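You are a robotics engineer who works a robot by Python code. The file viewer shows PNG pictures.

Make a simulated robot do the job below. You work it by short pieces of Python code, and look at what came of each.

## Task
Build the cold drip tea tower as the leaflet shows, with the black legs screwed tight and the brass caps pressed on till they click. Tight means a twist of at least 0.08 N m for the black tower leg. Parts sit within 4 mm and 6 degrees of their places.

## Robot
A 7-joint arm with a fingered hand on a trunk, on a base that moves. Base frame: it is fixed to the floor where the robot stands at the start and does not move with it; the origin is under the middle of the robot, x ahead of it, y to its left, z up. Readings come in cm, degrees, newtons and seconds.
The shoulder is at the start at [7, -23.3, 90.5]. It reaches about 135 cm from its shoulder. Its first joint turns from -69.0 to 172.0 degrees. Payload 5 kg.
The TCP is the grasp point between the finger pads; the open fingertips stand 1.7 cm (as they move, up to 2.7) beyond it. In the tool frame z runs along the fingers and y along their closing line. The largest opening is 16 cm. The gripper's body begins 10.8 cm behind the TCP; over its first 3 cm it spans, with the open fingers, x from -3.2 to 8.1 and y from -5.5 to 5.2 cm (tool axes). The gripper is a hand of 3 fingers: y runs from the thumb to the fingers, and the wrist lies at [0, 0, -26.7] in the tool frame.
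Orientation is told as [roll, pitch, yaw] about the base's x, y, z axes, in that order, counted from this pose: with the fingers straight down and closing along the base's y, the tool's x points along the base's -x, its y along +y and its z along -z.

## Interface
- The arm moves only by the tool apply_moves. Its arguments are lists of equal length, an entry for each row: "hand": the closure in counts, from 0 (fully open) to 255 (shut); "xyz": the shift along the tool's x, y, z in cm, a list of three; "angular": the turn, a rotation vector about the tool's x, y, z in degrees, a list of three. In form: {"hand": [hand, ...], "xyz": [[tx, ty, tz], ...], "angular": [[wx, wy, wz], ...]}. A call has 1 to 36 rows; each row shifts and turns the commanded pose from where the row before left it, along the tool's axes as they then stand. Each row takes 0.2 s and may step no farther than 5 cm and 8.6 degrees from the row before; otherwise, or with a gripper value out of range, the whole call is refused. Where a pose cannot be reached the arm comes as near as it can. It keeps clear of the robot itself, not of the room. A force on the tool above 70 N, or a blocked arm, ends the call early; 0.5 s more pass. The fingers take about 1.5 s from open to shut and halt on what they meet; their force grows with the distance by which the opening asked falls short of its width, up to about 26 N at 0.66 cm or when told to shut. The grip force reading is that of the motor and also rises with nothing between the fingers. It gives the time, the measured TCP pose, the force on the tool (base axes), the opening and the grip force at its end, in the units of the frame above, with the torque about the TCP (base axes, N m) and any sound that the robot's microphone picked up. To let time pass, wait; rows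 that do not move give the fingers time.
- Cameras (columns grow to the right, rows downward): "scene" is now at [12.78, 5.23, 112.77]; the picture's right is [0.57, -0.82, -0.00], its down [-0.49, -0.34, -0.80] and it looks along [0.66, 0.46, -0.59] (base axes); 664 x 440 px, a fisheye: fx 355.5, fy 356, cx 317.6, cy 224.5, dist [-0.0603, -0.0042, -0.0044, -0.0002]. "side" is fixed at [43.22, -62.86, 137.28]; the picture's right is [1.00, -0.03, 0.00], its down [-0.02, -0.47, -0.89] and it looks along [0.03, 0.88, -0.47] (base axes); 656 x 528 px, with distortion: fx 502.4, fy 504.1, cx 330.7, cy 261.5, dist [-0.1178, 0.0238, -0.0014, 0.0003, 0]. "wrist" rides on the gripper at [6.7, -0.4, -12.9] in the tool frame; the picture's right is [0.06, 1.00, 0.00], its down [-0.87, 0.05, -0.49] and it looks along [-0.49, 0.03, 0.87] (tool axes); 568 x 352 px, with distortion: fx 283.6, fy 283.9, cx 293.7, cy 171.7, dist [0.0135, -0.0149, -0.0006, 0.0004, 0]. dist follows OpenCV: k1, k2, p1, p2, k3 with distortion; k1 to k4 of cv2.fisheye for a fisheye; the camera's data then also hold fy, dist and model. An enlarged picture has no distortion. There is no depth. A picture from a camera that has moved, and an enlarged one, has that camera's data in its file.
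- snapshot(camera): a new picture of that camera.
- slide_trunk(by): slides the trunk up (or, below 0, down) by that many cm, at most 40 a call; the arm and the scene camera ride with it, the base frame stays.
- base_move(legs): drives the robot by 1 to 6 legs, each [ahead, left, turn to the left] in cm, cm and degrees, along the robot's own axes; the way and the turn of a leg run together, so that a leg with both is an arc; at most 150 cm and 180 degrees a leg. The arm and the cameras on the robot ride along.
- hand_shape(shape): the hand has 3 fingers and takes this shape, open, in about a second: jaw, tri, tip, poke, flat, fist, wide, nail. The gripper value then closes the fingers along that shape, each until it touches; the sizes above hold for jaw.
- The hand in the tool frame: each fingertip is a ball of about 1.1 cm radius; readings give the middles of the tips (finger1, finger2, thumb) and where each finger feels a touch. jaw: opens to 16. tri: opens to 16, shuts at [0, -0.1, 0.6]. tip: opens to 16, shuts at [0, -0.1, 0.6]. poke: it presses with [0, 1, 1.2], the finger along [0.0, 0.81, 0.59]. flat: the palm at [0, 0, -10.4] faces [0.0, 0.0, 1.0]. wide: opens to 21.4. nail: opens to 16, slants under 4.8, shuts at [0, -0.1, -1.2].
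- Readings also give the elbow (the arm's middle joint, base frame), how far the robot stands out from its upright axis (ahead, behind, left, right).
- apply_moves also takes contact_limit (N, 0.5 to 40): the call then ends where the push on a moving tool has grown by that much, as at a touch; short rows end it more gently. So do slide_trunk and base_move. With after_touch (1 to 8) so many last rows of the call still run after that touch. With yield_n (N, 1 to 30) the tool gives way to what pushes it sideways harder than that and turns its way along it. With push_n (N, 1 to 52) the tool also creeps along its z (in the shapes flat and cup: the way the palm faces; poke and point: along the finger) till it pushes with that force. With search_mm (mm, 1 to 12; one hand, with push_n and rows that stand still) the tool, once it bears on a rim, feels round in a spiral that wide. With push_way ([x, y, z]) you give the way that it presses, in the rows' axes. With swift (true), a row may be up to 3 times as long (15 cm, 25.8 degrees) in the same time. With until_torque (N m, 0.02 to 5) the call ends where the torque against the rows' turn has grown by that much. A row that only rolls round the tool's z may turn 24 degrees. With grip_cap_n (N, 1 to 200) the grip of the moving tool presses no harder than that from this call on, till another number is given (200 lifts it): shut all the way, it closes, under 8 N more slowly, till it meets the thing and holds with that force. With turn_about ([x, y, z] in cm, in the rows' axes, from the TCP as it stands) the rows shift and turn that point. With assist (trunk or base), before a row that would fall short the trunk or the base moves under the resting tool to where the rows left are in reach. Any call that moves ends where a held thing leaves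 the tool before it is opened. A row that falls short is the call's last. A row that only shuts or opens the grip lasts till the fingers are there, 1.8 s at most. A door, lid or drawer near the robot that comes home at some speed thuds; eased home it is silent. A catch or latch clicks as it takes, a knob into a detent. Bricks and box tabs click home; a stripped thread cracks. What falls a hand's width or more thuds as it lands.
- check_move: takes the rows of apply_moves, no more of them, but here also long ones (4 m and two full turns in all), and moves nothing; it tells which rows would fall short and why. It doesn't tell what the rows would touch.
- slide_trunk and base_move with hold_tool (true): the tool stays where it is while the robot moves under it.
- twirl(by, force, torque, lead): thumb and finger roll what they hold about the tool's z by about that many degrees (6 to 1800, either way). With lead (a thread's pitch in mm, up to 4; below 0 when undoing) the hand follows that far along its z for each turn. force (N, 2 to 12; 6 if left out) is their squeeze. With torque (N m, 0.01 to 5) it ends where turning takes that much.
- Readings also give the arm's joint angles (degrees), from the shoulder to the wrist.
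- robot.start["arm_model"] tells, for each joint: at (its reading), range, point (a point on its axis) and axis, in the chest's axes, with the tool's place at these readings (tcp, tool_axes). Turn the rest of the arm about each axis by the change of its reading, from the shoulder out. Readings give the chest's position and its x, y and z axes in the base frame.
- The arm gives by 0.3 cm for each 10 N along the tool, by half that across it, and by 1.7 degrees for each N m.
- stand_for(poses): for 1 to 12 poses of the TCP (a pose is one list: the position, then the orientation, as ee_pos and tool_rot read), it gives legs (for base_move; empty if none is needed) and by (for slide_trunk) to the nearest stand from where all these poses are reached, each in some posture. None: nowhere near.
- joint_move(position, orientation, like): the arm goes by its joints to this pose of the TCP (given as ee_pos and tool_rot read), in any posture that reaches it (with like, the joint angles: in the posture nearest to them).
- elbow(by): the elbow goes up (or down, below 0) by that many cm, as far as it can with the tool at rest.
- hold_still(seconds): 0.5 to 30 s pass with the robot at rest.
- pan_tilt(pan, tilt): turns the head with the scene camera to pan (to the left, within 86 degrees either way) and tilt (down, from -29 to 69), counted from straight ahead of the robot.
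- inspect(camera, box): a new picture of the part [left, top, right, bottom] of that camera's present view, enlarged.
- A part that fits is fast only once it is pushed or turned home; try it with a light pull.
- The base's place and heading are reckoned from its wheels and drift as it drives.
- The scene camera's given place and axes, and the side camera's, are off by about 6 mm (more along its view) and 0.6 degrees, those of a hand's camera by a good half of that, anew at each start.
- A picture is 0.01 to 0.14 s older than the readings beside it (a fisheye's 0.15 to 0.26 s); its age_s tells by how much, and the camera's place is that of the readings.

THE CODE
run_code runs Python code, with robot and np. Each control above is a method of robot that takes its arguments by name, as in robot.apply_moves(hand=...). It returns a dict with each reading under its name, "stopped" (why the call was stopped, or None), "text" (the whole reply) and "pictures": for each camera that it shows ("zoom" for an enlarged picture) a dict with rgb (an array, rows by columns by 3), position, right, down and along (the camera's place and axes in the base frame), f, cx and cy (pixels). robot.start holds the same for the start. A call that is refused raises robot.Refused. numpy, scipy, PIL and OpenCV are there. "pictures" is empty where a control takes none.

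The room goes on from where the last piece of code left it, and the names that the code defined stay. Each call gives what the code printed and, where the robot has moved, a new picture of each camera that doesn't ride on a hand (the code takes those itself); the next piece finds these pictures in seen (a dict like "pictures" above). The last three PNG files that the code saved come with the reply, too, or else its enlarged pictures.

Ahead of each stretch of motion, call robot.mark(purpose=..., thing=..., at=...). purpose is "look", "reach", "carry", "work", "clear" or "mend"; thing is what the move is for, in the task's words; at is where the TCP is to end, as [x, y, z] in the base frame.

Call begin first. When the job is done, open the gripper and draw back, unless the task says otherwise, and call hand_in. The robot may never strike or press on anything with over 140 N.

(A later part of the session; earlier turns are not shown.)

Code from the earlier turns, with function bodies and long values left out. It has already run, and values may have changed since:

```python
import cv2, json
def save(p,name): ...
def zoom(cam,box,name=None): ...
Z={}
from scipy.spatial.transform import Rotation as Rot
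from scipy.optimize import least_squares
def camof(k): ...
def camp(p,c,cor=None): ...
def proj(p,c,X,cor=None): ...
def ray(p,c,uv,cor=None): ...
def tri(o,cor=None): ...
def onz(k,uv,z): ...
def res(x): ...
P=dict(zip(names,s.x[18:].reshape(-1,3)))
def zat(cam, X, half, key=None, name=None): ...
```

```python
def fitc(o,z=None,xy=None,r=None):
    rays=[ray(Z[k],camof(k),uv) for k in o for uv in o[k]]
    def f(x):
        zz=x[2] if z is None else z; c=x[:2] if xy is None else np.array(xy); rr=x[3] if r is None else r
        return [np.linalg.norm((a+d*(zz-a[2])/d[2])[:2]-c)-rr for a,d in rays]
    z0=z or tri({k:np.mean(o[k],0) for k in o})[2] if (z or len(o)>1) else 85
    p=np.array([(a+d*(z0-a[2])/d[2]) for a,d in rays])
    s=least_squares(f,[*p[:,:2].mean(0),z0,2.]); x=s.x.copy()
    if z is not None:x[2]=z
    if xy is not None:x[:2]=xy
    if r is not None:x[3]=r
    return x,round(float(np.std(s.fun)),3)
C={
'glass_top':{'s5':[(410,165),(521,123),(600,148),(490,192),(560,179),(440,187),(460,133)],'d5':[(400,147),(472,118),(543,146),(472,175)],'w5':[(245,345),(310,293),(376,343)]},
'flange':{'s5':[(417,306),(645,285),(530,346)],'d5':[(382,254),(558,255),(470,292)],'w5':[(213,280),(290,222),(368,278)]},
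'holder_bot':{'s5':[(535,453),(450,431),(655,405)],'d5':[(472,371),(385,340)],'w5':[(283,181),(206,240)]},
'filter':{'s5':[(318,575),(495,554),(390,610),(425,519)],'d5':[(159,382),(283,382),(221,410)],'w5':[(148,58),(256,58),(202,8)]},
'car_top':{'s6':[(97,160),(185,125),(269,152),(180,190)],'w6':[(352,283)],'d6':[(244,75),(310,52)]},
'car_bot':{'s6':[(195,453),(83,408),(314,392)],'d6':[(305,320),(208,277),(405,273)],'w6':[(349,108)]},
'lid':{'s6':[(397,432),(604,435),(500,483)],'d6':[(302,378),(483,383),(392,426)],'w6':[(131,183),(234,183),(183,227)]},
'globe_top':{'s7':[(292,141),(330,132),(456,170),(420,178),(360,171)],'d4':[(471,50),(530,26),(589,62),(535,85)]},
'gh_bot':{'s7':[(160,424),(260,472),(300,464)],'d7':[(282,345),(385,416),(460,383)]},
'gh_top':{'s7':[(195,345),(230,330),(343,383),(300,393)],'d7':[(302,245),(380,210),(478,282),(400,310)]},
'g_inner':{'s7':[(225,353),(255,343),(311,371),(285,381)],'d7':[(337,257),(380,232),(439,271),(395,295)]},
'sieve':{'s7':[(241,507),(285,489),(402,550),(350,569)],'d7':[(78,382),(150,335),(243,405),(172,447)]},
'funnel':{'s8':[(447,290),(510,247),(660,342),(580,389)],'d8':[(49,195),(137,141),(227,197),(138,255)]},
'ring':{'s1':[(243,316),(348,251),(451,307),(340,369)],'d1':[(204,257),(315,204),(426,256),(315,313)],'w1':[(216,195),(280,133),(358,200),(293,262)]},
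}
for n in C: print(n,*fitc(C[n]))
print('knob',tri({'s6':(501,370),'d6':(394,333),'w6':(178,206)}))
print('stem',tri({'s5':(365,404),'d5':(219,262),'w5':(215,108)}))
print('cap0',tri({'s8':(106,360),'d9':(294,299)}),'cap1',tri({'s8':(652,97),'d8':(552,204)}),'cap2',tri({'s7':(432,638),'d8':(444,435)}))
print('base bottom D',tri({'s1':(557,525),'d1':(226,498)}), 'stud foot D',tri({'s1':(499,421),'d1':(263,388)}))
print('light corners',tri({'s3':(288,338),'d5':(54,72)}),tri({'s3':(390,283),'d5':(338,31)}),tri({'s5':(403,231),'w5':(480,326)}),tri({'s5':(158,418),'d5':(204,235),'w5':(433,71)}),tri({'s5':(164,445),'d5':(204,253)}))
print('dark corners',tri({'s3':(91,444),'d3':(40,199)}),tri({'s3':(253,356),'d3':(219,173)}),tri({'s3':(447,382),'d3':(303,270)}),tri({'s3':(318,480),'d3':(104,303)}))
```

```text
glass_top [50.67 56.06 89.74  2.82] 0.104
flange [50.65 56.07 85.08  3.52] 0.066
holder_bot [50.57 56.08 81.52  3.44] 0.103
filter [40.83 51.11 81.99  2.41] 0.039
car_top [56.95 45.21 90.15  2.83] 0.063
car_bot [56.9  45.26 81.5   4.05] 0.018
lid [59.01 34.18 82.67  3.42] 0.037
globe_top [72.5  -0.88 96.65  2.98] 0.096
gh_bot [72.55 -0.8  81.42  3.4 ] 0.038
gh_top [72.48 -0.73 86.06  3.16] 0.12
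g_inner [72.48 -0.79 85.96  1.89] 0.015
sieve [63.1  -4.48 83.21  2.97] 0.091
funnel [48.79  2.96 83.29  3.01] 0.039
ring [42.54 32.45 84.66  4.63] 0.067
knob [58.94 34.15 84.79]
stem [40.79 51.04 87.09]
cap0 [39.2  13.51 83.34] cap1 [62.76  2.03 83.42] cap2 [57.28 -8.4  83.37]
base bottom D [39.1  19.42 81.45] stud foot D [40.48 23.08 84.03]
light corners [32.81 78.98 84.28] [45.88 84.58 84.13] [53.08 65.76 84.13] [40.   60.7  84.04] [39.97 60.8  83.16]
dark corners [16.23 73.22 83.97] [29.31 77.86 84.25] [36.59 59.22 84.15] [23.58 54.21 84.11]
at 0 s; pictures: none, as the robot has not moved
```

```python
print('K4 shoulder',fitc({'s2':[(415,231),(460,236),(437,240)],'d2':[(402,198),(442,202),(421,211)]},xy=P['K4'][:2]))
print('G4 shoulder',fitc({'s2':[(435,338),(482,343),(457,348)],'d2':[(274,264),(313,268),(293,277)]},xy=P['G4'][:2]))
print('G4 foot',fitc({'s2':[(347,576),(367,594),(390,582)],'d2':[(248,467),(266,482),(285,469)]},xy=P['G4'][:2]))
print('dark hole',fitc({'d3':[(126,233),(207,231),(166,218),(166,248)],'w3':[(294,120),(348,113),(322,90),(320,145)]},z=84.16))
print('light hole',fitc({'d5':[(232,125),(320,124),(276,109),(276,140)]},z=84.16))
print('small hole',fitc({'w5':[(474,96),(498,95),(486,85),(486,106)],'d5':[(216,208),(241,208)]},z=84.16))
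R0=np.diag([-1.,1,-1])
def Rof(rpy): return Rot.from_euler('xyz',rpy,degrees=True).as_matrix()@R0
def Ryaw(y): return Rof([0,0,y])
ST={k:v for k,v in robot.start.items() if k!='pictures'}
def upd(r,show=True):
    global ST
    ST={k:v for k,v in r.items() if k!='pictures'}
    if show:
        skip=('trunk travel','stands out','chest axes','head pan','shape','chest position')
        print(' | '.join(l for l in r['text'].split('\n') if not l.startswith(skip)))
    return r
def pose(): return np.array(ST['ee_pos'],float),Rof(ST['tool_rot'])
def rows(poses,start=None):
    p,R=start or pose(); xs=[];ws=[]
    for q,Q in poses:
        xs.append((R.T@(np.asarray(q)-p)).tolist()); ws.append(np.degrees(Rot.from_matrix(R.T@Q).as_rotvec()).tolist()); p,R=np.asarray(q),Q
    return xs,ws
def check(poses):
    xs,ws=rows(poses); r=robot.check_move(hand=[0]*len(xs),xyz=xs,angular=ws); return r['text']
U=np.array([np.cos(np.radians(21)),np.sin(np.radians(21)),0]);V=np.array([-U[1],U[0],0]);UP=np.array([0,0,1.])
RY=Ryaw(-69)
for n,q in dict(K1=[67.25,22.6,95],K4=[72.2,9.9,95],A=[34.7,38,97],dark=[26.4,66.2,84.2],light=[42.9,72.5,84.2],glass=[50.7,56,88],cap3=[50.1,-14,83],top=[42.5,32.4,132],globe=[72.5,-.8,92]).items():
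    print(n,check([(np.array([42,32,115.]),RY),(np.array(q)+[0,0,10],RY),(np.array(q),RY)]))
```

```text
K4 shoulder (array([72.18,  9.89, 95.36,  0.93]), 0.079)
G4 shoulder (array([65.58,  7.35, 93.38,  0.89]), 0.062)
G4 foot (array([65.58,  7.35, 81.43,  0.96]), 0.067)
dark hole (array([26.46, 66.16, 84.16,  2.89]), 0.055)
light hole (array([42.94, 72.51, 84.16,  1.9 ]), 0.042)
small hole (array([40.96, 63.19, 84.16,  0.52]), 0.008)
K1 would fall short: row 1, 2, 3 (row 1: the arm would meet the robot's body; short by 14.1 cm and 43.0 degrees; another posture of the arm reaches the last pose; with assist the robot looks for a place from which the rows are in reach)
fingertips at the last pose, as now bent (base frame): [[75.0, 27.1, 94.4], [76.1, 24.3, 94.4], [58.5, 19.2, 94.6]]
K4 would fall short: row 1, 2, 3 (row 1: the arm would meet the robot's body; short by 14.1 cm and 43.0 degrees; another posture of the arm reaches the last pose; with assist the robot looks for a place from which the rows are in reach)
fingertips at the last pose, as now bent (base frame): [[80.0, 14.4, 94.4], [81.0, 11.6, 94.4], [63.5, 6.5, 94.6]]
A would fall short: row 1, 2, 3 (row 1: the arm would meet the robot's body; short by 14.1 cm and 43.0 degrees; another posture of the arm reaches the last pose; with assist the robot looks for a place from which the rows are in reach)
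fingertips at the last pose, as now bent (base frame): [[42.5, 42.5, 96.4], [43.5, 39.7, 96.4], [26.0, 34.6, 96.5]]
dark would fall short: row 1, 2, 3 (row 1: the arm would meet the robot's body; short by 14.1 cm and 43.0 degrees; no clear posture reaches the last pose from here; it does with the base 0.0 cm ahead and 30.0 to the left; with assist the robot looks for a place from which the rows are in reach)
fingertips at the last pose, as now bent (base frame): [[34.2, 70.7, 83.5], [35.2, 67.9, 83.5], [17.7, 62.8, 83.7]]
light would fall short: row 1, 2, 3 (row 1: the arm would meet the robot's body; short by 14.1 cm and 43.0 degrees; no clear posture reaches the last pose from here; it does with the base 0.0 cm ahead and 45.0 to the left; with assist the robot looks for a place from which the rows are in reach)
fingertips at the last pose, as now bent (base frame): [[50.7, 77.0, 83.6], [51.7, 74.2, 83.6], [34.2, 69.1, 83.7]]
glass would fall short: row 1, 2, 3 (row 1: the arm would meet the robot's body; short by 14.1 cm and 43.0 degrees; no clear posture reaches the last pose from here; it does with the base 0.0 cm ahead and 20.0 to the left; it does with the tool turned by [28.0, 11.0, 0.0] degrees about the base axes; with assist the robot looks for a place from which the rows are in reach)
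fingertips at the last pose, as now bent (base frame): [[58.5, 60.5, 87.4], [59.5, 57.7, 87.4], [42.0, 52.6, 87.5]]
cap3 would fall short: row 1, 2, 3 (row 1: the arm would meet the robot's body; short by 14.1 cm and 43.0 degrees; another posture of the arm reaches the last pose; with assist the robot looks for a place from which the rows are in reach)
fingertips at the last pose, as now bent (base frame): [[57.9, -9.5, 82.4], [58.9, -12.3, 82.4], [41.4, -17.4, 82.6]]
top would fall short: row 1 (row 1: the arm would meet the robot's body; short by 14.1 cm and 43.0 degrees; another posture of the arm reaches the last pose; with assist the robot looks for a place from which the rows are in reach)
fingertips at the last pose, as now bent (base frame): [[50.2, 36.9, 131.4], [51.3, 34.1, 131.4], [33.8, 29.0, 131.5]]
globe would fall short: row 1, 2, 3 (row 1: the arm would meet the robot's body; short by 14.1 cm and 43.0 degrees; another posture of the arm reaches the last pose; with assist the robot looks for a place from which the rows are in reach)
fingertips at the last pose, as now bent (base frame): [[80.3, 3.7, 91.4], [81.3, 0.9, 91.4], [63.8, -4.2, 91.6]]
at 0 s; pictures: scene, side
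```

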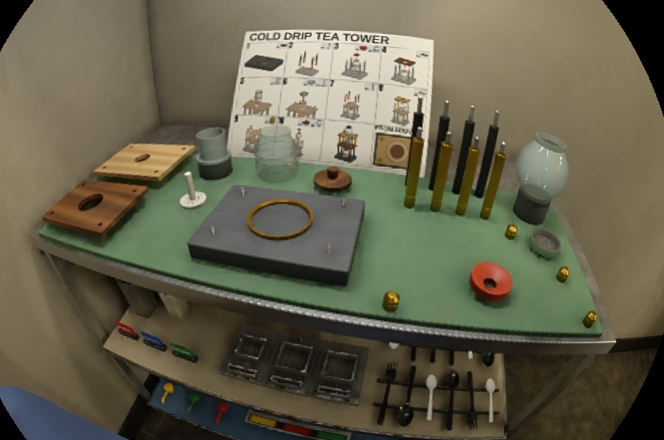

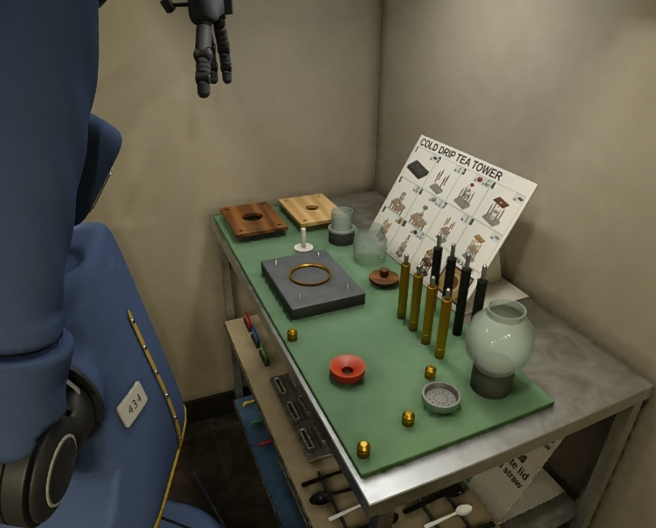

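```python
def ps(q,y=-69): return [float(a) for a in q]+[0,0,y]
main=[ps([67.25,22.6,94]),ps([72.2,9.9,94]),ps([34.7,38,96]),ps([44.5,41.8,96]),ps([40.5,23,96]),ps([42.5,32.4,132]),ps([72.5,-.8,92]),ps([50.1,-14,83]),ps([57,45.2,89])]
left=[ps([26.4,66.2,84.2]),ps([42.9,72.5,84.2]),ps([50.7,56,88])]
for n,l in (('main',main),('all',main+left),('left',left),('left+tower',left+[ps([42.5,32.4,99]),ps([42.5,32.4,118])])):
    r=robot.stand_for(poses=l); print(n,r['text'] if r else r)
```

```text
main legs: [[0.0, 7.5, 0.0]]
by: 0.0
all legs: [[-15.0, 22.5, 0.0], [0.0, 0.0, 15.0]]
by: 0.0
left legs: [[0.0, 15.0, 0.0], [0.0, 0.0, 30.0]]
by: 0.0
left+tower legs: [[-15.0, 22.5, 0.0], [0.0, 0.0, 15.0]]
by: 0.0
at 0 s; pictures: scene, side
```

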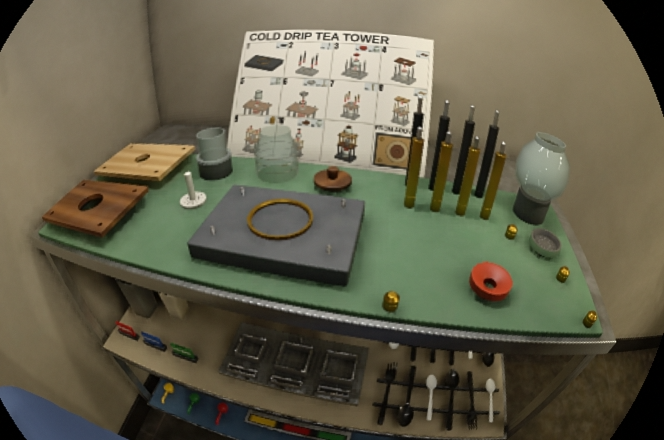

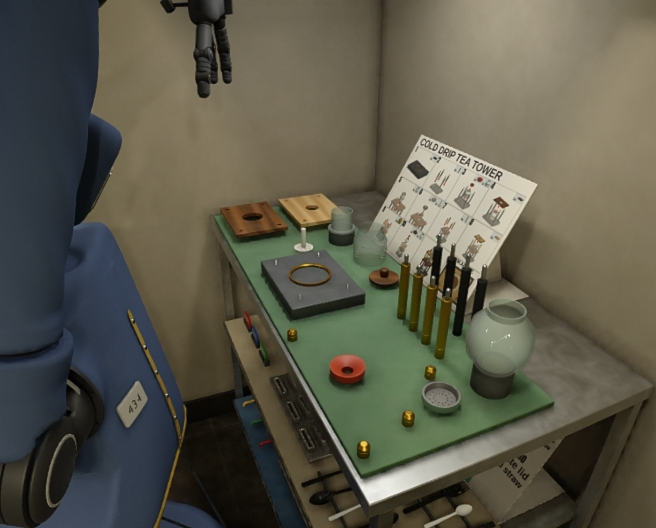

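```python
Z['d0']=robot.start['pictures']['side'];Z['s0']=robot.start['pictures']['scene']
def uv(X): X=np.asarray(X); return np.array([X@U,X@V,X[2]])
def xy(u,v,z=0): return u*U+v*V+z*UP
print('wall foot',uv(onz('d0',(190,422),0)),uv(onz('d0',(233,413),0)))
print('table corners',uv(onz('d0',(368,505),81)),uv(onz('d0',(208,214),81)),uv(onz('d0',(652,385),81)))
print('leaflet top',uv(tri({'s0':(246,31),'d0':(422,135)})),uv(tri({'s0':(434,39),'d0':(538,184)})))
AM=robot.start['arm_model']
def fk(q):
    T=np.eye(4);pts=[]
    for i in range(7):
        a=np.array(AM['axis'][i]);a=a/np.linalg.norm(a);p=np.array(AM['point'][i]);pts.append((T@np.r_[p,1])[:3])
        R=Rot.from_rotvec(a*np.radians(q[i]-AM['at'][i])).as_matrix();M=np.eye(4);M[:3,:3]=R;M[:3,3]=p-R@p;T=T@M
    return (T@np.r_[AM['tcp'],1])[:3],T[:3,:3]@np.array(AM['tool_axes']).T,np.array(pts)
lo,hi=np.array(AM['range']).T
def ik(p,R,q0,w=1e-3):
    def f(q):
        a,B,_=fk(q);return np.r_[a-p,30*Rot.from_matrix(B.T@R).as_rotvec(),w*(q-q0)]
    s=least_squares(f,np.clip(q0,lo+1,hi-1),bounds=(lo,hi));return s.x,np.linalg.norm(s.fun[:6])
print(fk(np.zeros(7))[2])
def tochest(p,R,stand,h):
    Rz=Rot.from_euler('z',stand[2],degrees=True).as_matrix();return Rz.T@(np.array(p)-[stand[0],stand[1],h]),Rz.T@R
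T={'K1':[67.25,22.6,94],'K4':[72.2,9.9,94],'A':[34.7,38,96],'D':[40.5,23,96],'top':[42.5,32.4,132],'globe':[72.5,-.8,92],'cap3':[50.1,-14,83],'dark':[26.4,66.2,84.2],'light':[42.9,72.5,84.2]}
b=xy(-5,30)
for h in(90.4,110,125):
    print(h)
    for n,p in T.items():
        q,e=ik(*tochest(p,RY,[b[0],b[1],21],h),np.array([110,30,-60,90,20,70,-90.]));print(n,q.round(0),round(e,2),fk(q)[2][3].round(0))
```

```text
wall foot [22.67 69.22  0.  ] [38.77 67.96  0.  ]
table corners [ 38.65 -38.73  81.  ] [38.41 67.   81.  ] [ 93.72 -38.48  81.  ]
leaflet top [ 90.83  36.19 106.87] [ 90.71  -6.1  107.03]
[[   6.85  -14.55    0.06]
 [   6.85  -23.34    0.06]
 [   6.89  -23.34  -16.79]
 [  10.72  -23.33  -56.1 ]
 [   7.03  -23.32  -98.53]
 [   7.05  -23.32 -107.95]
 [   7.06  -23.32 -113.45]]
90.4
K1 [ 132.   33. -147.   67.   84.  115.  -85.] 14.21 [ 45. -52.  30.]
K4 [ 130.   42. -147.   60.   84.  115.  -96.] 16.39 [ 42. -60.  25.]
A [ 168.   21. -133.  124.  -44.   56. -172.] 0.0 [ 20. -41.  52.]
D [ 170.   36. -134.  132.  -57.   48. -172.] 7.89 [ 17. -54.  46.]
top [ 170.   20. -147.   80.   62.  115.  -89.] 0.27 [ 19. -41.  52.]
globe [ 128.   50. -147.   56.   84.  115. -105.] 19.09 [ 38. -65.  20.]
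cap3 [ 132.   73. -147.   79.   84.  115. -102.] 31.91 [ 23. -76.  10.]
dark [ 157.   -8. -127.  110.  -21.   49. -144.] 0.0 [ 30. -13.  50.]
light [ 152.  -16. -146.   91.   -6.   57. -148.] 0.0 [35. -5. 45.]
110
K1 [ 115.   31. -147.   59.   84.  115.  -91.] 19.17 [ 53. -51.  18.]
K4 [ 144.   37. -147.  120.  -63.    9. -172.] 21.8 [ 36. -56.  35.]
A [ 144.   26. -122.  134.  -53.   31. -166.] 0.0 [ 39. -45.  41.]
D [ 160.   29. -147.  140.  -43.   28. -172.] 4.11 [ 27. -49.  46.]
top [ 170.   28. -133.  112.  -51.   64. -172.] 10.55 [ 18. -47.  50.]
globe [ 109.   48. -147.   46.   84.  115. -115.] 19.89 [ 45. -64.  10.]
cap3 [ -38.  123.   27.  144.  -84.   -9. -172.] 21.27 [ 29. -69.  23.]
dark [ 141.  -13. -129.  114.  -26.   29. -144.] 0.0 [43. -8. 41.]
light [ 137.  -18. -145.   94.  -16.   40. -153.] 0.0 [45. -4. 37.]
125
K1 [ 131.   27. -147.  117.  -52.    8. -172.] 14.67 [ 47. -47.  31.]
K4 [ 130.   36. -147.  119.  -62.   -2. -172.] 20.53 [ 44. -55.  28.]
A [ 131.   21. -130.  136.  -48.   12. -164.] 0.0 [ 49. -41.  34.]
D [ 141.   29. -147.  142.  -45.    9. -172.] 3.32 [ 40. -49.  37.]
top [ 170.   21. -144.  121.  -38.   55. -172.] 5.01 [ 19. -41.  52.]
globe [  92.   43. -147.   32.   84.  115. -121.] 19.66 [ 50. -60.  -1.]
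cap3 [ -66.  147.  -47.   82.   70.   50. -172.] 23.11 [ 50. -56.  16.]
dark [ 128.  -19. -135.  112.  -25.   17. -145.] 0.0 [49. -3. 30.]
light [ 124.  -20. -147.   92.  -19.   30. -155.] 0.0 [52. -2. 27.]
at 0 s; pictures: none, as the robot has not moved
```

```python
AX=np.array(AM['axis']);AX/=np.linalg.norm(AX,axis=1)[:,None];PT=np.array(AM['point']);AT=np.array(AM['at'])
def fkj(q):
    R=np.eye(3);t=np.zeros(3);pts=[];axs=[]
    for i in range(7):
        pts.append(R@PT[i]+t);axs.append(R@AX[i])
        Ri=cv2.Rodrigues(AX[i]*np.radians(q[i]-AT[i]))[0];t=R@(PT[i]-Ri@PT[i])+t;R=R@Ri
    p=R@AM['tcp']+t;pts=np.array(pts);axs=np.array(axs)
    return p,R@np.array(AM['tool_axes']).T,pts,np.r_[np.cross(axs,p-pts).T,30*axs.T]
def ik2(p,R,q,n=60):
    q=np.array(q,float)
    for _ in range(n):
        a,B,pts,J=fkj(q);e=np.r_[p-a,30*cv2.Rodrigues(R@B.T)[0].ravel()]
        if np.linalg.norm(e)<.05: return q,pts
        d=np.degrees(J.T@np.linalg.solve(J@J.T+4*np.eye(6),e));d*=min(1,25/np.abs(d).max());q=np.clip(q+d,lo,hi)
    return None
rng=np.random.default_rng(0)
def fam(p,R,N=80):
    out=[]
    for _ in range(N):
        s=ik2(p,R,rng.uniform(lo,hi))
        if s: out.append((np.minimum(s[0]-lo,hi-s[0])[:6].min(),s[0],s[1][3]))
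    return sorted(out,key=lambda a:-a[0])
for h in(90.4,120):
    print('== h',h)
    for n,p in T.items():
        f=fam(*tochest(p,RY,[b[0],b[1],21],h))
        seenk=set()
        for m,q,e in f:
            k=(q[5]>0,q[2]>0,q[0]>90)
            if k not in seenk: seenk.add(k);print(n,round(m),q.round(0),e.round(0))
```

```text
== h 90.4
K1 6 [ 150.  -16.  141.   95.   59.   54. -158.] [ 37. -10.  46.]
K1 6 [ 149.   31. -141.   93.  -76.   47.  135.] [ 35. -50.  41.]
K1 0 [-35. 146.  46.  92. -84.  43. 133.] [ 36. -52.  38.]
K4 7 [ 150.   -5.  140.   92.   47.   58. -172.] [ 37. -21.  47.]
K4 1 [-30. 143.  33.  86. -83.  44. 119.] [ 33. -56.  38.]
K4 0 [ 149.   38. -145.   86.  -84.   43.  118.] [ 33. -56.  38.]
A 0 [ 170.   19. -136.  124.  -40.   56. -171.] [ 19. -40.  53.]
D 2 [ 168.   37. -135.  126.  -67.   53.  165.] [ 19. -55.  45.]
D 0 [ -7. 147.  38. 126. -59.  54. 167.] [ 16. -52.  48.]
globe 18 [ 141.   -5.  121.   90.   66.   51. -172.] [ 44. -22.  42.]
globe 6 [-24. 140.  21.  88. -78.  45. 113.] [ 28. -58.  39.]
cap3 16 [154.  -4. 118. 123.  34.  42. 146.] [ 33. -23.  50.]
cap3 13 [ 10. 134. -12. 121. -66.  37. 121.] [  4. -64.  39.]
dark 9 [ 128.    2.  -95.  106.  -75.   36. -163.] [ 51. -21.  35.]
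light 16 [ 140.   -7. -125.   88.  -49.   51. -172.] [ 44. -14.  41.]
== h 120
K1 15 [ 125.   42. -132.  104.  -68.   21.  147.] [ 44. -59.  23.]
K1 6 [-60. 135.  57. 103. -74.  18. 145.] [ 44. -61.  19.]
K1 0 [ 134.  -16.  147.  107.   40.   29. -172.] [48. -9. 35.]
K4 16 [-50. 131.  40.  99. -68.  22. 133.] [ 38. -64.  23.]
K4 0 [ 115.   56. -115.   97.  -84.   13.  129.] [ 39. -68.  13.]
A 8 [ 131.   25. -121.  136.  -56.   18. -164.] [ 47. -45.  33.]
top 0 [ 154.   32. -115.  112.  -84.   53.  160.] [ 30. -50.  44.]
globe 18 [-41. 129.  22.  99. -60.  24. 127.] [ 33. -66.  25.]
globe 10 [130.   1. 137. 101.  37.  31. 170.] [ 52. -27.  34.]
globe 3 [ 122.   62. -126.   96.  -81.   13.  120.] [ 33. -72.  13.]
globe 0 [-36. 147.  -3. 102. -29.  33. 140.] [ 38. -54.  36.]
cap3 19 [114.   0. 115. 125.  56.   7. 148.] [ 59. -27.  22.]
cap3 17 [-17. 130. -22. 126. -36.  10. 129.] [ 20. -68.  32.]
dark 19 [ 110.   -4. -110.  110.  -63.   12. -157.] [ 60. -16.  18.]
light 11 [ 122.  -12. -135.   92.  -37.   30. -164.] [54. -9. 27.]
at 0 s; pictures: none, as the robot has not moved
```

```python
p0,Rt0,pts0,J0=fkj(np.zeros(7));A0=J0[3:].T/30;print(A0.round(2),Rt0.round(2),p0)
S=pts0[1];E0=pts0[3]-S;W0=pts0[5]-S
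q4s=np.linspace(2,144,300);Ws=np.array([E0+Rot.from_rotvec(A0[3]*np.radians(a)).apply(W0-E0) for a in q4s]);Ds=np.linalg.norm(Ws,axis=1)
i0=Ds.argmax();q4s,Ws,Ds=q4s[i0:],Ws[i0:],Ds[i0:]
AA=np.round(A0)
ps_=np.radians(np.arange(0,360,3.))
def sols(p,R):
    W=p-26.7*R[:,2]-S;d=np.linalg.norm(W)
    if d>Ds[0] or d<Ds[-1]: return np.zeros((0,7)),np.zeros((0,3))
    q4=np.interp(-d,-Ds,q4s);w=E0+Rot.from_rotvec(A0[3]*np.radians(q4)).apply(W0-E0);n=W/d
    c=np.cross(w/d,n);Ra=Rot.from_rotvec(c/np.linalg.norm(c)*np.arccos(np.clip(w@n/d,-1,1)))
    R3=Rot.from_rotvec(ps_[:,None]*n)*Ra
    e=R3.as_euler('YXZ',degrees=True);sg=np.array([AA[0,1],AA[1,0],AA[2,2]])
    e2=np.c_[e[:,0]+180,180-e[:,1],e[:,2]+180]
    Rw=(R3*Rot.from_rotvec(A0[3]*np.radians(q4))).inv()*Rot.from_matrix(R@Rt0.T)
    ax='Y' if abs(AA[5,1]) else 'X'
    f=Rw.as_euler('Z'+ax+'Z',degrees=True);f2=np.c_[f[:,0]+180,-f[:,1],f[:,2]+180];sw=np.array([AA[4,2],AA[5].sum(),AA[6,2]])
    Q=np.concatenate([np.c_[a*sg,np.full(len(a),q4),b_*sw] for a in(e,e2) for b_ in(f,f2)]);Q=(Q+180)%360-180
    El=np.tile(R3.apply(E0)+S,(4,1))
    return Q,El
Q,El=sols(*fkj(AT)[:2]);print(Q[np.abs(Q-AT).sum(1).argmin()])
def best(p,R,stand,h,famf=lambda Q:(Q[:,2]<0)&(Q[:,0]>60)):
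    Q,El=sols(*tochest(p,R,stand,h))
    if not len(Q): return -99,None,None
    m=np.minimum(Q-lo,hi-Q)[:,:6].min(1);m[~famf(Q)]=-99;i=m.argmax();return m[i],Q[i],El[i]
T['top']=[42.5,32.4,128];T['mid']=[42.5,32.4,113];T['G4']=[65.6,7.4,92];T['funnel']=[48.8,3,83]
import warnings;warnings.filterwarnings('ignore')
out=[]
for u in(-25,-20,-15,-10,-5):
  for v in(15,22,29,36):
    for hd in(-9,6,21,36):
      bb=xy(u,v)
      for h in(90.4,100,110,120,130):
        ms=[best(np.array(p),RY,[bb[0],bb[1],hd],h)[0] for p in T.values()];out.append((min(ms),u,v,hd,h,np.round(ms)))
out.sort(key=lambda a:-a[0]);print(list(T))
for o in out[:25]:print(o)
```

```text
[[ 0. -1. -0.]
 [-1. -0. -0.]
 [ 0.  0. -1.]
 [-0. -1. -0.]
 [-1. -0. -0.]
 [-0. -1. -0.]
 [ 0.  0. -1.]] [[ 0.  1.  0.]
 [ 1. -0.  0.]
 [ 0.  0. -1.]] [   7.09  -23.32 -134.62]
[ 163.42  -10.13  -88.41   76.17    0.     94.08 -179.57]
['K1', 'K4', 'A', 'D', 'top', 'globe', 'cap3', 'dark', 'light', 'mid', 'G4', 'funnel']
(np.float64(28.84293695954443), -25, 36, 21, 130, array([38., 37., 30., 29., 29., 38., 44., 37., 30., 32., 38., 41.]))
(np.float64(24.511756704997936), -25, 36, 21, 120, array([33., 33., 30., 29., 25., 33., 36., 37., 31., 30., 34., 38.]))
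(np.float64(23.730009267859458), -25, 29, 21, 120, array([34., 33., 32., 29., 26., 34., 36., 31., 24., 31., 35., 35.]))
(np.float64(23.07466383306587), -20, 36, 21, 130, array([37., 38., 24., 23., 28., 38., 41., 37., 33., 30., 38., 35.]))
(np.float64(22.941383415721646), -25, 15, 36, 120, array([33., 32., 30., 23., 25., 31., 24., 34., 30., 30., 33., 24.]))
(np.float64(22.797940028621568), -25, 15, 36, 130, array([38., 37., 30., 23., 29., 37., 23., 34., 28., 32., 39., 27.]))
(np.float64(22.746548229452856), -20, 29, 21, 130, array([38., 38., 26., 23., 31., 38., 35., 31., 26., 31., 38., 31.]))
(np.float64(22.58217398512545), -20, 29, 21, 110, array([32., 30., 27., 24., 23., 29., 25., 31., 27., 28., 30., 27.]))
(np.float64(22.572758662778824), -20, 36, 21, 120, array([34., 33., 23., 23., 25., 32., 27., 37., 33., 30., 33., 32.]))
(np.float64(22.513863023575112), -25, 29, 21, 130, array([38., 38., 32., 29., 30., 38., 41., 31., 23., 34., 38., 38.]))
(np.float64(22.24342371690568), -20, 29, 21, 120, array([35., 33., 25., 22., 27., 33., 32., 32., 27., 32., 33., 28.]))
(np.float64(22.065057694234326), -25, 22, 36, 130, array([38., 37., 27., 22., 26., 37., 31., 40., 36., 31., 38., 29.]))
(np.float64(21.73015896803082), -25, 29, 36, 130, array([37., 37., 24., 22., 24., 37., 36., 41., 41., 29., 38., 29.]))
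(np.float64(21.690974092164097), -25, 29, 21, 110, array([31., 29., 33., 30., 22., 29., 27., 31., 24., 29., 29., 33.]))
(np.float64(21.559241428335724), -25, 22, 36, 120, array([32., 31., 26., 22., 23., 31., 28., 40., 36., 29., 32., 26.]))
(np.float64(21.232148652159367), -25, 15, 36, 110, array([30., 28., 31., 25., 21., 25., 23., 34., 30., 27., 27., 23.]))
(np.float64(20.765247247057815), -25, 36, 21, 110, array([30., 28., 31., 30., 21., 28., 27., 37., 31., 26., 28., 32.]))
(np.float64(20.628633240800923), -25, 36, 36, 130, array([37., 36., 22., 22., 21., 37., 42., 41., 41., 27., 38., 35.]))
(np.float64(19.58544510454223), -20, 22, 21, 110, array([32., 31., 30., 25., 24., 30., 26., 25., 20., 31., 31., 25.]))
(np.float64(19.499075666138594), -10, 36, 6, 110, array([33., 31., 21., 19., 23., 30., 30., 23., 20., 32., 31., 26.]))
(np.float64(19.293192269376817), -20, 22, 21, 120, array([35., 34., 28., 23., 29., 33., 27., 25., 19., 33., 34., 26.]))
(np.float64(18.620870091560846), -25, 22, 36, 110, array([29., 26., 28., 23., 19., 25., 27., 39., 36., 25., 26., 25.]))
(np.float64(18.47483650606523), -15, 22, 21, 110, array([31., 29., 24., 18., 23., 28., 21., 25., 22., 32., 30., 19.]))
(np.float64(18.33650753736697), -10, 36, 6, 130, array([39., 38., 19., 18., 30., 39., 36., 24., 19., 25., 39., 30.]))
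(np.float64(18.22609521720298), -20, 22, 21, 130, array([38., 37., 29., 23., 32., 39., 31., 25., 18., 33., 39., 29.]))
at 0 s; pictures: none, as the robot has not moved
```

```python
W0=pts0[4]-S;L56=np.linalg.norm(pts0[5]-pts0[4])
q4s=np.linspace(2,150,300);Ws=E0+Rot.from_rotvec(np.radians(q4s)[:,None]*A0[3]).apply(W0-E0);Ds=np.linalg.norm(Ws,axis=1);i0=Ds.argmax();q4s,Ds=q4s[i0:],Ds[i0:]
psi=np.radians(np.arange(-120,121,4.))
def nrm(a): return a/np.linalg.norm(a,axis=-1,keepdims=True)
def sols(p,R):
    z=R[:,2];P6=p-26.7*z-S;d56=np.tile(z,(len(psi),1))
    for it in range(12):
        W=P6-L56*d56;d=np.linalg.norm(W,axis=1);n=nrm(W);q4=np.interp(-d,-Ds,q4s)
        R4=Rot.from_rotvec(np.radians(q4)[:,None]*A0[3]);w=nrm(E0+R4.apply(W0-E0));e=nrm(E0-(w@E0)[:,None]*w)
        up=nrm(UP-n[:,2:3]*n);rt=np.cross(n,up);ee=np.cos(psi)[:,None]*up+np.sin(psi)[:,None]*rt
        R3=Rot.from_matrix(np.stack([n,ee,np.cross(n,ee)],-1)@np.stack([w,e,np.cross(w,e)],1))
        a5=(R3*R4).apply(A0[4]);new=nrm(z-(a5@z)[:,None]*a5);err=np.linalg.norm(new-d56,axis=1);d56=new
    e=R3.as_euler('YXZ',degrees=True);e2=np.c_[e[:,0]+180,180-e[:,1],e[:,2]+180]
    f=((R3*R4).inv()*Rot.from_matrix(R@Rt0.T)).as_euler('XYZ',degrees=True)
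    Q=np.concatenate([np.c_[-a,q4,-f] for a in(e,e2)]);Q=(Q+180)%360-180
    ok=np.tile((err<.01)&(d<Ds[0]),2)
    return Q[ok],np.tile(R3.apply(E0)+S,(2,1))[ok]
m,q,e=best(np.array(T['K1']),RY,[b[0],b[1],21],120);print(m,q,fkj(q)[0],tochest(T['K1'],RY,[b[0],b[1],21],120)[0])
out=[]
for u in(-25,-20,-15,-10,-5):
  for v in(15,22,29,36):
    for hd in(-9,6,21,36):
      bb=xy(u,v)
      for h in(100,115,130,145):
        ms=[best(np.array(p),RY,[bb[0],bb[1],hd],h)[0] for p in T.values()];out.append((round(min(ms)),u,v,hd,h,np.round(ms)))
out.sort(key=lambda a:-a[0]);print(list(T))
for h in(100,115,130,145):
    for o in [o for o in out if o[4]==h][:8]:print(o)
```

```text
13.802371174563234 [ 126.15   41.74 -133.2   104.32  -66.91   21.2   146.79] [ 75.84 -33.13 -25.78] [ 75.88 -33.   -26.  ]
['K1', 'K4', 'A', 'D', 'top', 'globe', 'cap3', 'dark', 'light', 'mid', 'G4', 'funnel']
(3, -10, 36, 6, 100, array([12.,  7., 24., 20.,  3.,  5.,  3., 15.,  8., 13., 10., 12.]))
(1, -10, 29, 6, 100, array([15.,  9., 26., 22.,  4.,  7.,  7.,  8.,  1., 15., 12., 14.]))
(1, -5, 29, 6, 100, array([15., 11., 23., 19.,  1.,  8.,  5.,  9.,  4., 14., 11., 14.]))
(0, -10, 15, 21, 100, array([14.,  9., 26., 20.,  2.,  6., -0.,  8.,  2., 14., 10., 12.]))
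(0, -5, 36, 6, 100, array([14.,  8., 20., 18., -0.,  6.,  0., 16., 11., 11.,  9.,  9.]))
(-3, -15, 22, 21, 100, array([11.,  7., 24., 19., -0.,  5., -3., 14.,  7., 13.,  8., 10.]))
(-3, -5, 15, 21, 100, array([15., 10., 23., 15.,  1.,  6., -3.,  9.,  5., 13., 11.,  7.]))
(-4, -5, 22, 6, 100, array([18., 14., 26., 20.,  3., 12.,  6.,  2., -4., 14., 16., 16.]))
(8, -25, 29, 21, 115, array([12., 10., 22., 16.,  9.,  8.,  8., 18.,  8., 15., 11., 12.]))
(8, -10, 36, 6, 115, array([17., 13., 21., 20., 13., 12.,  9., 13.,  8., 21., 14., 15.]))
(7, -5, 36, 6, 115, array([16., 14., 15., 14., 11., 11.,  7., 13., 10., 22., 14., 14.]))
(5, -25, 36, 21, 115, array([11.,  7., 20., 14.,  5.,  7.,  5., 24., 16., 12.,  9., 12.]))
(5, -20, 22, 21, 115, array([15., 11., 24., 20., 13., 10.,  5., 13.,  5., 18., 13., 13.]))
(5, -20, 29, 21, 115, array([12., 10., 22., 18.,  9.,  8.,  5., 19., 13., 17., 12., 13.]))
(5, -15, 36, 6, 115, array([15., 12., 25., 21., 15., 12., 12., 12.,  5., 21., 14., 16.]))
(4, -10, 15, 21, 115, array([17., 13., 23., 15., 14., 11.,  5.,  8.,  4., 23., 14., 13.]))
(14, -20, 36, 21, 130, array([16., 14., 22., 18., 14., 15., 14., 24., 19., 16., 15., 18.]))
(13, -20, 29, 21, 130, array([16., 15., 22., 18., 17., 16., 14., 19., 13., 19., 15., 18.]))
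(12, -25, 36, 21, 130, array([17., 14., 21., 17., 12., 15., 15., 23., 16., 17., 16., 17.]))
(11, -25, 15, 36, 130, array([17., 13., 21., 18., 13., 13., 11., 21., 12., 18., 14., 16.]))
(11, -15, 29, 21, 130, array([18., 16., 21., 18., 17., 15., 11., 19., 16., 21., 17., 18.]))
(11, -15, 36, 21, 130, array([17., 14., 19., 16., 14., 14., 11., 24., 21., 17., 15., 14.]))
(11, -10, 22, 21, 130, array([20., 16., 19., 12., 22., 15., 11., 13., 11., 22., 17., 18.]))
(11, -10, 29, 21, 130, array([17., 15., 15., 12., 19., 13., 11., 18., 17., 20., 14., 15.]))
(18, -15, 15, 36, 145, array([22., 20., 23., 18., 18., 19., 27., 20., 18., 20., 20., 23.]))
(18, -10, 36, 21, 145, array([21., 21., 18., 18., 18., 21., 26., 23., 22., 18., 21., 24.]))
(17, -15, 36, 21, 145, array([20., 20., 23., 19., 17., 20., 27., 23., 21., 18., 22., 24.]))
(16, -20, 22, 36, 145, array([21., 20., 23., 19., 16., 21., 27., 25., 22., 17., 19., 24.]))
(16, -20, 36, 21, 145, array([22., 21., 22., 20., 16., 21., 26., 23., 18., 19., 21., 25.]))
(16, -10, 29, 21, 145, array([22., 21., 21., 17., 20., 22., 24., 18., 16., 19., 21., 24.]))
(15, -25, 22, 36, 145, array([20., 19., 22., 19., 15., 20., 27., 25., 19., 17., 22., 24.]))
(14, -20, 15, 36, 145, array([21., 21., 22., 20., 18., 21., 26., 20., 14., 20., 20., 24.]))
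at 0 s; pictures: none, as the robot has not moved
```

```python
RY=Ryaw(111)
bb=xy(-11,31);stand=[bb[0],bb[1],12];print(stand)
for n,p in T.items(): m,q,e=best(np.array(p),RY,stand,120);print(n,round(m),q.round(0),e.round(0))
robot.mark(purpose='look',thing='floor to the left of the robot',at=ST['ee_pos'])
r=upd(robot.pan_tilt(pan=86,tilt=55))
```

```text
[np.float64(-21.378791127373525), np.float64(24.998945776414953), 12]
K1 18 [ 119.   27. -128.   88.  -66.   26.  -41.] [ 53. -46.  23.]
K4 14 [ 120.   33. -133.   83.  -68.   27.  -53.] [ 50. -52.  22.]
A 20 [ 123.   20. -113.  124.  -64.   19.    3.] [ 53. -39.  28.]
D 17 [ 129.   34. -124.  127.  -63.   19.  -11.] [ 46. -52.  28.]
top 16 [ 152.   20. -124.  105.  -68.   53.  -21.] [ 34. -40.  47.]
globe 14 [ 119.   41. -132.   82.  -70.   24.  -62.] [ 47. -58.  19.]
cap3 10 [ 126.   69. -137.  113.  -73.    6.  -59.] [ 27. -75.  11.]
dark 13 [ 107.  -10. -107.   99.  -68.   13.   10.] [ 59. -10.  15.]
light 9 [ 103.  -14. -110.   72.  -72.   19.  -13.] [59. -7. 11.]
mid 22 [ 143.   22. -125.  115.  -59.   39.  -11.] [ 40. -42.  41.]
G4 15 [ 121.   40. -132.   95.  -68.   21.  -49.] [ 46. -57.  21.]
funnel 15 [ 117.   55. -129.  119.  -69.    6.  -39.] [ 39. -67.  14.]
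clock: 1.6 | ee_pos: [23.5, 41.98, 123.18] | tool_rot: [0.0, 0.2, 0.0] | force: [0.6, -0.5, 0.6] | ft_torque: [0.01, -0.01, -0.01] | opening: 15.99 | finger_force: 0.0 | fingertips: [[1.49, 8.97, 0.65], [-1.52, 9.02, 0.69], [-0.06, -9.25, 0.52]] | joint angles: [169.4, -15.2, -106.3, 69.2, 61.0, 96.7, -135.0] | elbow: [17.72, -5.35, 142.68] | robot x, y, heading: [-0.22, -0.23, -0.1]
at 2 s; pictures: scene, side
```

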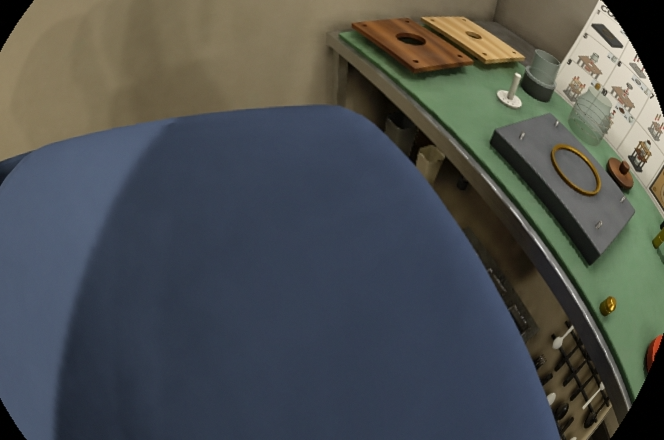

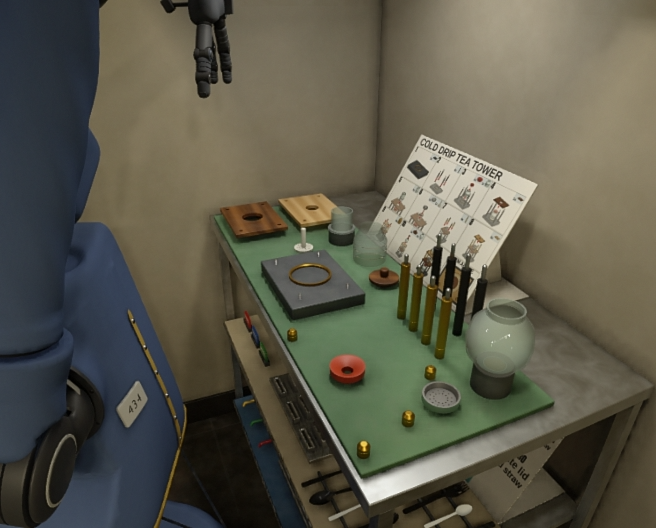

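```python
robot.mark(purpose='reach',thing='black tower leg',at=[23.5,42,153])
r=upd(robot.slide_trunk(by=30));print(ST['stands out'],ST['chest position'])
m,q,e=best(np.array([64,-8,116.]),Ryaw(99),[0,0,0],120.4);print(m,q,e)
```

```text
clock: 5.8 | ee_pos: [23.65, 41.84, 153.01] | tool_rot: [0.0, 0.2, 0.0] | force: [0.1, 0.4, 0.4] | ft_torque: [0.0, -0.01, 0.01] | opening: 15.99 | finger_force: 0.1 | fingertips: [[1.49, 8.97, 0.65], [-1.52, 9.02, 0.69], [-0.06, -9.25, 0.52]] | joint angles: [169.5, -15.2, -106.5, 69.3, 61.4, 96.6, -134.7] | elbow: [17.87, -5.45, 172.67] | robot x, y, heading: [-0.22, -0.23, -0.1]
[37.1, 28.0, 52.1, 31.8] [0.28, -0.01, 120.48]
21.394070348528686 [ 145.8    23.79 -125.61  114.45  -60.77   41.64  -13.54] [ 38.31 -43.12  42.33]
at 6 s; pictures: scene, side
```

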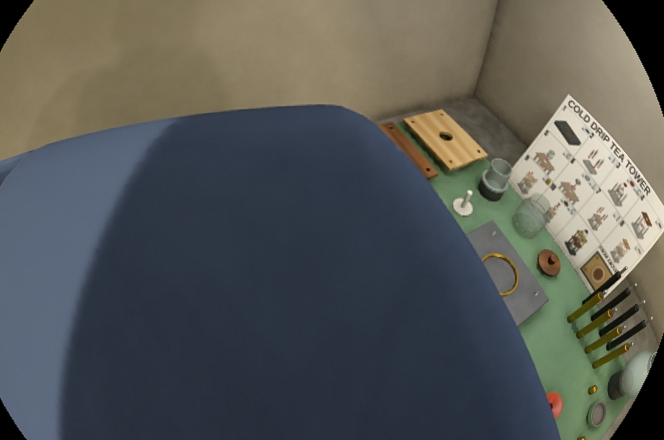

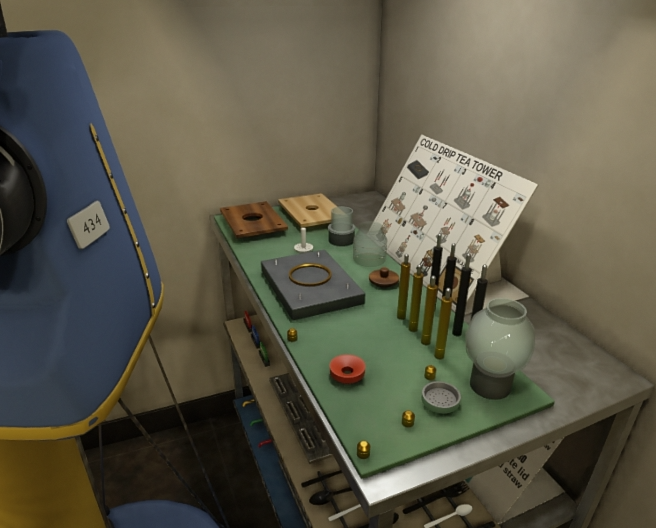

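```python
robot.mark(purpose='reach',thing='black tower leg',at=[64,-8,116])
r=upd(robot.joint_move(position=[64,-8,116],orientation=[0,0,99],like=[146,24,-126,114,-61,42,-14]));print(ST['stands out'])
```

```text
clock: 8.4 | ee_pos: [41.4, 35.4, 147.67] | tool_rot: [-22.7, 11.5, -113.9] | force: [0.0, 0.0, -0.2] | ft_torque: [-0.03, -0.02, -0.03] | opening: 16.0 | finger_force: 0.1 | fingertips: [[1.47, 8.98, 0.59], [-1.56, 9.03, 0.6], [-0.06, -9.25, 0.52]] | joint angles: [158.6, 1.2, -113.1, 87.7, 11.5, 74.0, -83.7] | elbow: [28.84, -21.3, 172.29] | the wrist leant on something, up to 33 N | robot x, y, heading: [-0.22, -0.23, -0.1] | stops so far: 1 | stopped: the arm was blocked; the commanded pose is now the measured one
[54.7, 28.0, 40.1, 31.6]
at 8 s; pictures: scene, side
```

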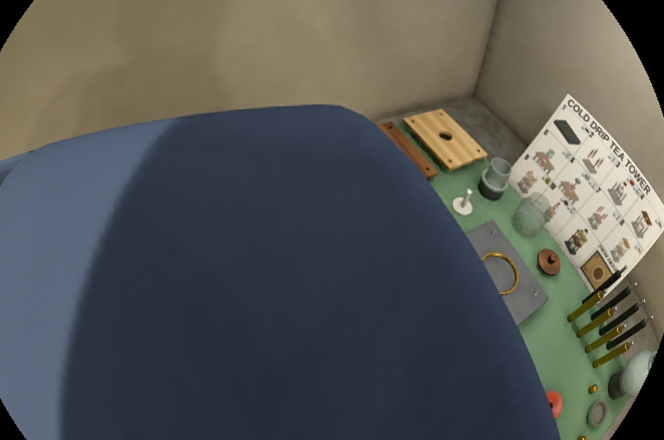

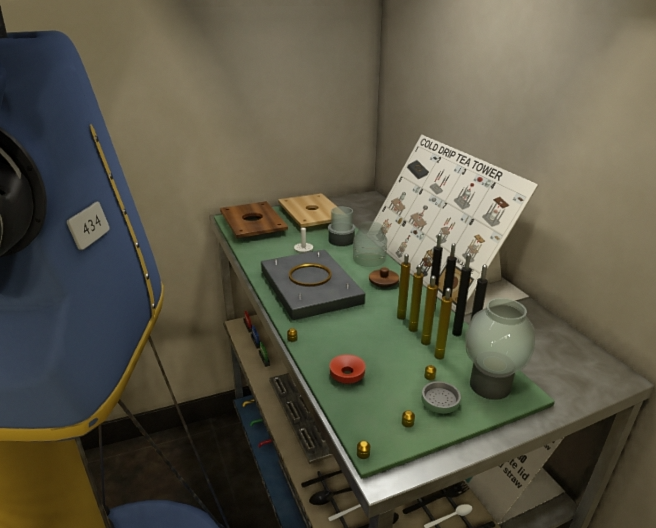

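```python
robot.mark(purpose='mend',thing='whatever blocked the wrist',at=ST['ee_pos'])
r=upd(robot.pan_tilt(pan=20,tilt=-20))
print(fkj(np.array(ST['joint angles']))[2]+ST['chest position'])
save(robot.snapshot(camera='wrist')['pictures']['wrist'],'a.png')
```

```text
clock: 10.2 | ee_pos: [41.35, 35.33, 147.7] | tool_rot: [-22.8, 11.7, -113.8] | force: [-0.6, 0.6, -0.1] | ft_torque: [-0.01, 0.0, 0.01] | opening: 16.0 | finger_force: 0.0 | fingertips: [[1.47, 8.98, 0.59], [-1.56, 9.03, 0.6], [-0.06, -9.25, 0.52]] | joint angles: [158.7, 1.2, -113.1, 87.7, 11.5, 74.1, -83.7] | elbow: [28.85, -21.0, 172.09] | the wrist leant on something, up to 5 N | robot x, y, heading: [-0.22, -0.23, -0.1] | stops so far: 1
[[  7.21 -14.67 120.44]
 [  7.21 -23.46 120.44]
 [ 13.29 -23.82 136.14]
 [ 28.91 -21.18 172.32]
 [ 46.64  17.55 172.19]
 [ 48.6   26.76 172.03]
 [ 47.08  28.54 167.05]]
at 10 s; pictures: scene, side, a.png
```

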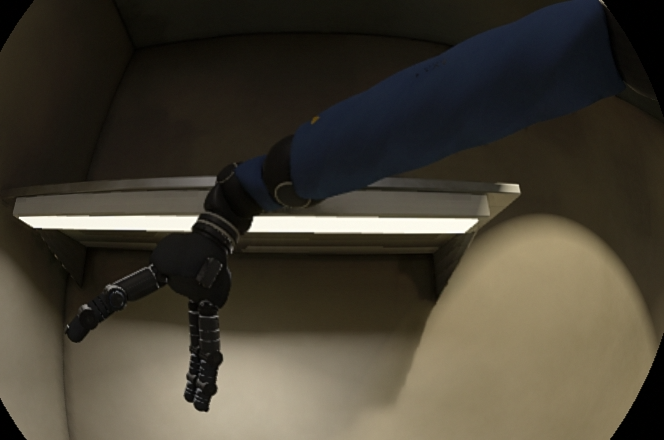

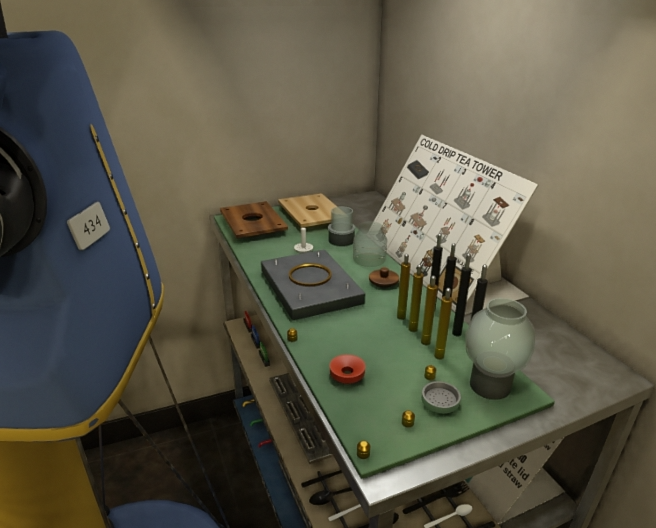

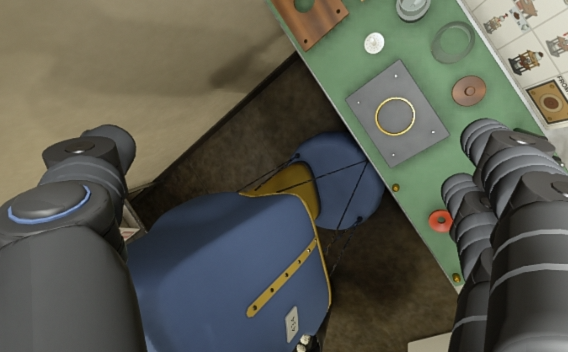

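```python
Z['sU']=seen['scene'];Z['wU']=robot.snapshot(camera='wrist')['pictures']['wrist']
def onplane(k,px,n,c):
    o,d=ray(Z[k],camof(k),px);return o+d*(c-o@n)/(d@n)
for u0 in(58,60,62):
    print(u0,[uv(onplane('sU',px,U,u0)).round(1) for px in[(5,190),(200,178),(200,187),(400,178),(519,185),(519,192)]])
for u0 in(63,66): print('lamp',u0,[uv(onplane('sU',px,U,u0)).round(1) for px in[(15,214),(485,216)]])
print('back',[uv(onplane('sU',px,U,95)).round(1) for px in[(85,250),(300,251),(435,255),(436,298),(83,285)]])
print('floor',[uv(onz('wU',px,0)).round(1) for px in[(300,58),(150,186),(125,200),(140,232),(410,342),(320,132),(296,150),(385,190),(335,232)]])
zoom('wrist',[90,140,230,260],'a.png');zoom('scene',[160,140,330,280],'b.png')
```

```text
58 [array([ 58. ,  65.1, 175.8]), array([ 58. ,  14.9, 175.6]), array([ 58. ,  14.7, 174.1]), array([ 58. , -14.9, 175.7]), array([ 58. , -36.7, 175.6]), array([ 58. , -36.3, 174.3])]
60 [array([ 60. ,  68. , 176.9]), array([ 60. ,  15.7, 176.6]), array([ 60. ,  15.4, 175.1]), array([ 60. , -15.5, 176.8]), array([ 60. , -38.2, 176.6]), array([ 60. , -37.8, 175.3])]
62 [array([ 62. ,  70.9, 177.9]), array([ 62. ,  16.4, 177.7]), array([ 62. ,  16.2, 176. ]), array([ 62. , -16.1, 177.8]), array([ 62. , -39.7, 177.7]), array([ 62. , -39.3, 176.2])]
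lamp 63 [array([ 63. ,  64.2, 172.2]), array([ 63. , -31.3, 171.8])]
lamp 66 [array([ 66. ,  68.1, 173.4]), array([ 66., -33., 173.])]
back [array([ 95. ,  63.5, 173.4]), array([ 95. ,   0.8, 174.9]), array([ 95. , -33.2, 173.7]), array([ 95. , -32.6, 162.7]), array([ 95. ,  62.5, 163.2])]
floor [array([20.6, 67.8,  0. ]), array([-137.2,   70.4,    0. ]), array([-172.6,   75.8,    0. ]), array([-179.7,   46. ,    0. ]), array([ -19.8, -113.6,    0. ]), array([ 6.7, 27.3,  0. ]), array([-12.4,  26.7,  -0. ]), array([ 19.8, -20.7,   0. ]), array([-21.1, -29.8,   0. ])]
at 10 s; pictures: a.png, b.png
```

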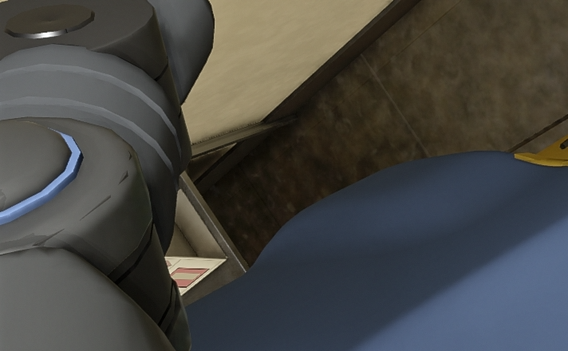

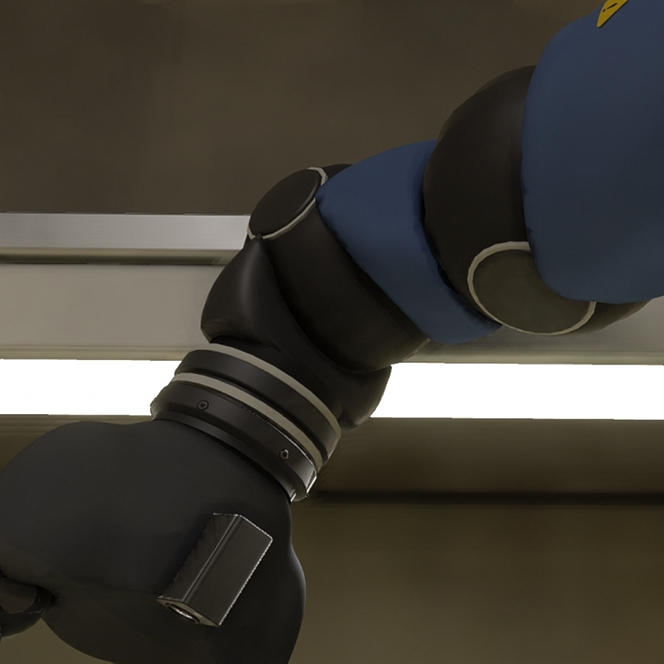

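```python
q0=np.array(ST['joint angles']);q1=np.array([145.8,23.8,-125.6,114.5,-60.8,41.6,-13.5])
for t in np.linspace(0,1,11):
    p,R,pts,_=fkj(q0+(q1-q0)*t);c=np.array(ST['chest position'])-11*U
    print(round(t,1),'P5',uv(pts[4]+c).round(0),'P6',uv(pts[5]+c).round(0),'tcp',uv(p+c).round(0),'el',uv(pts[3]+c).round(0))
```

```text
0.0 P5 [ 39.  -0. 172.] P6 [ 44.   8. 172.] tcp [ 40.  18. 148.] el [  8. -30. 172.]
0.1 P5 [ 40.  -3. 171.] P6 [ 46.   4. 170.] tcp [ 43.  15. 146.] el [  9. -33. 172.]
0.2 P5 [ 40.  -7. 169.] P6 [ 47.  -0. 167.] tcp [ 46.  11. 143.] el [  9. -35. 171.]
0.3 P5 [ 41. -10. 167.] P6 [ 49.  -4. 164.] tcp [ 48.   7. 140.] el [  9. -38. 171.]
0.4 P5 [ 41. -12. 165.] P6 [ 49.  -8. 162.] tcp [ 50.   3. 137.] el [ 10. -40. 170.]
0.5 P5 [ 42. -15. 162.] P6 [ 50. -12. 158.] tcp [ 51.  -3. 134.] el [ 10. -43. 169.]
0.6 P5 [ 42. -18. 160.] P6 [ 50. -16. 155.] tcp [ 51.  -8. 130.] el [ 10. -45. 168.]
0.7 P5 [ 42. -21. 158.] P6 [ 49. -20. 152.] tcp [ 51. -13. 126.] el [ 10. -47. 167.]
0.8 P5 [ 41. -23. 155.] P6 [ 49. -24. 149.] tcp [ 50. -19. 123.] el [ 10. -50. 165.]
0.9 P5 [ 41. -26. 152.] P6 [ 48. -27. 146.] tcp [ 49. -25. 119.] el [ 10. -52. 164.]
1.0 P5 [ 40. -28. 150.] P6 [ 46. -31. 143.] tcp [ 46. -31. 116.] el [  9. -54. 163.]
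at 10 s; pictures: none, as the robot has not moved
```

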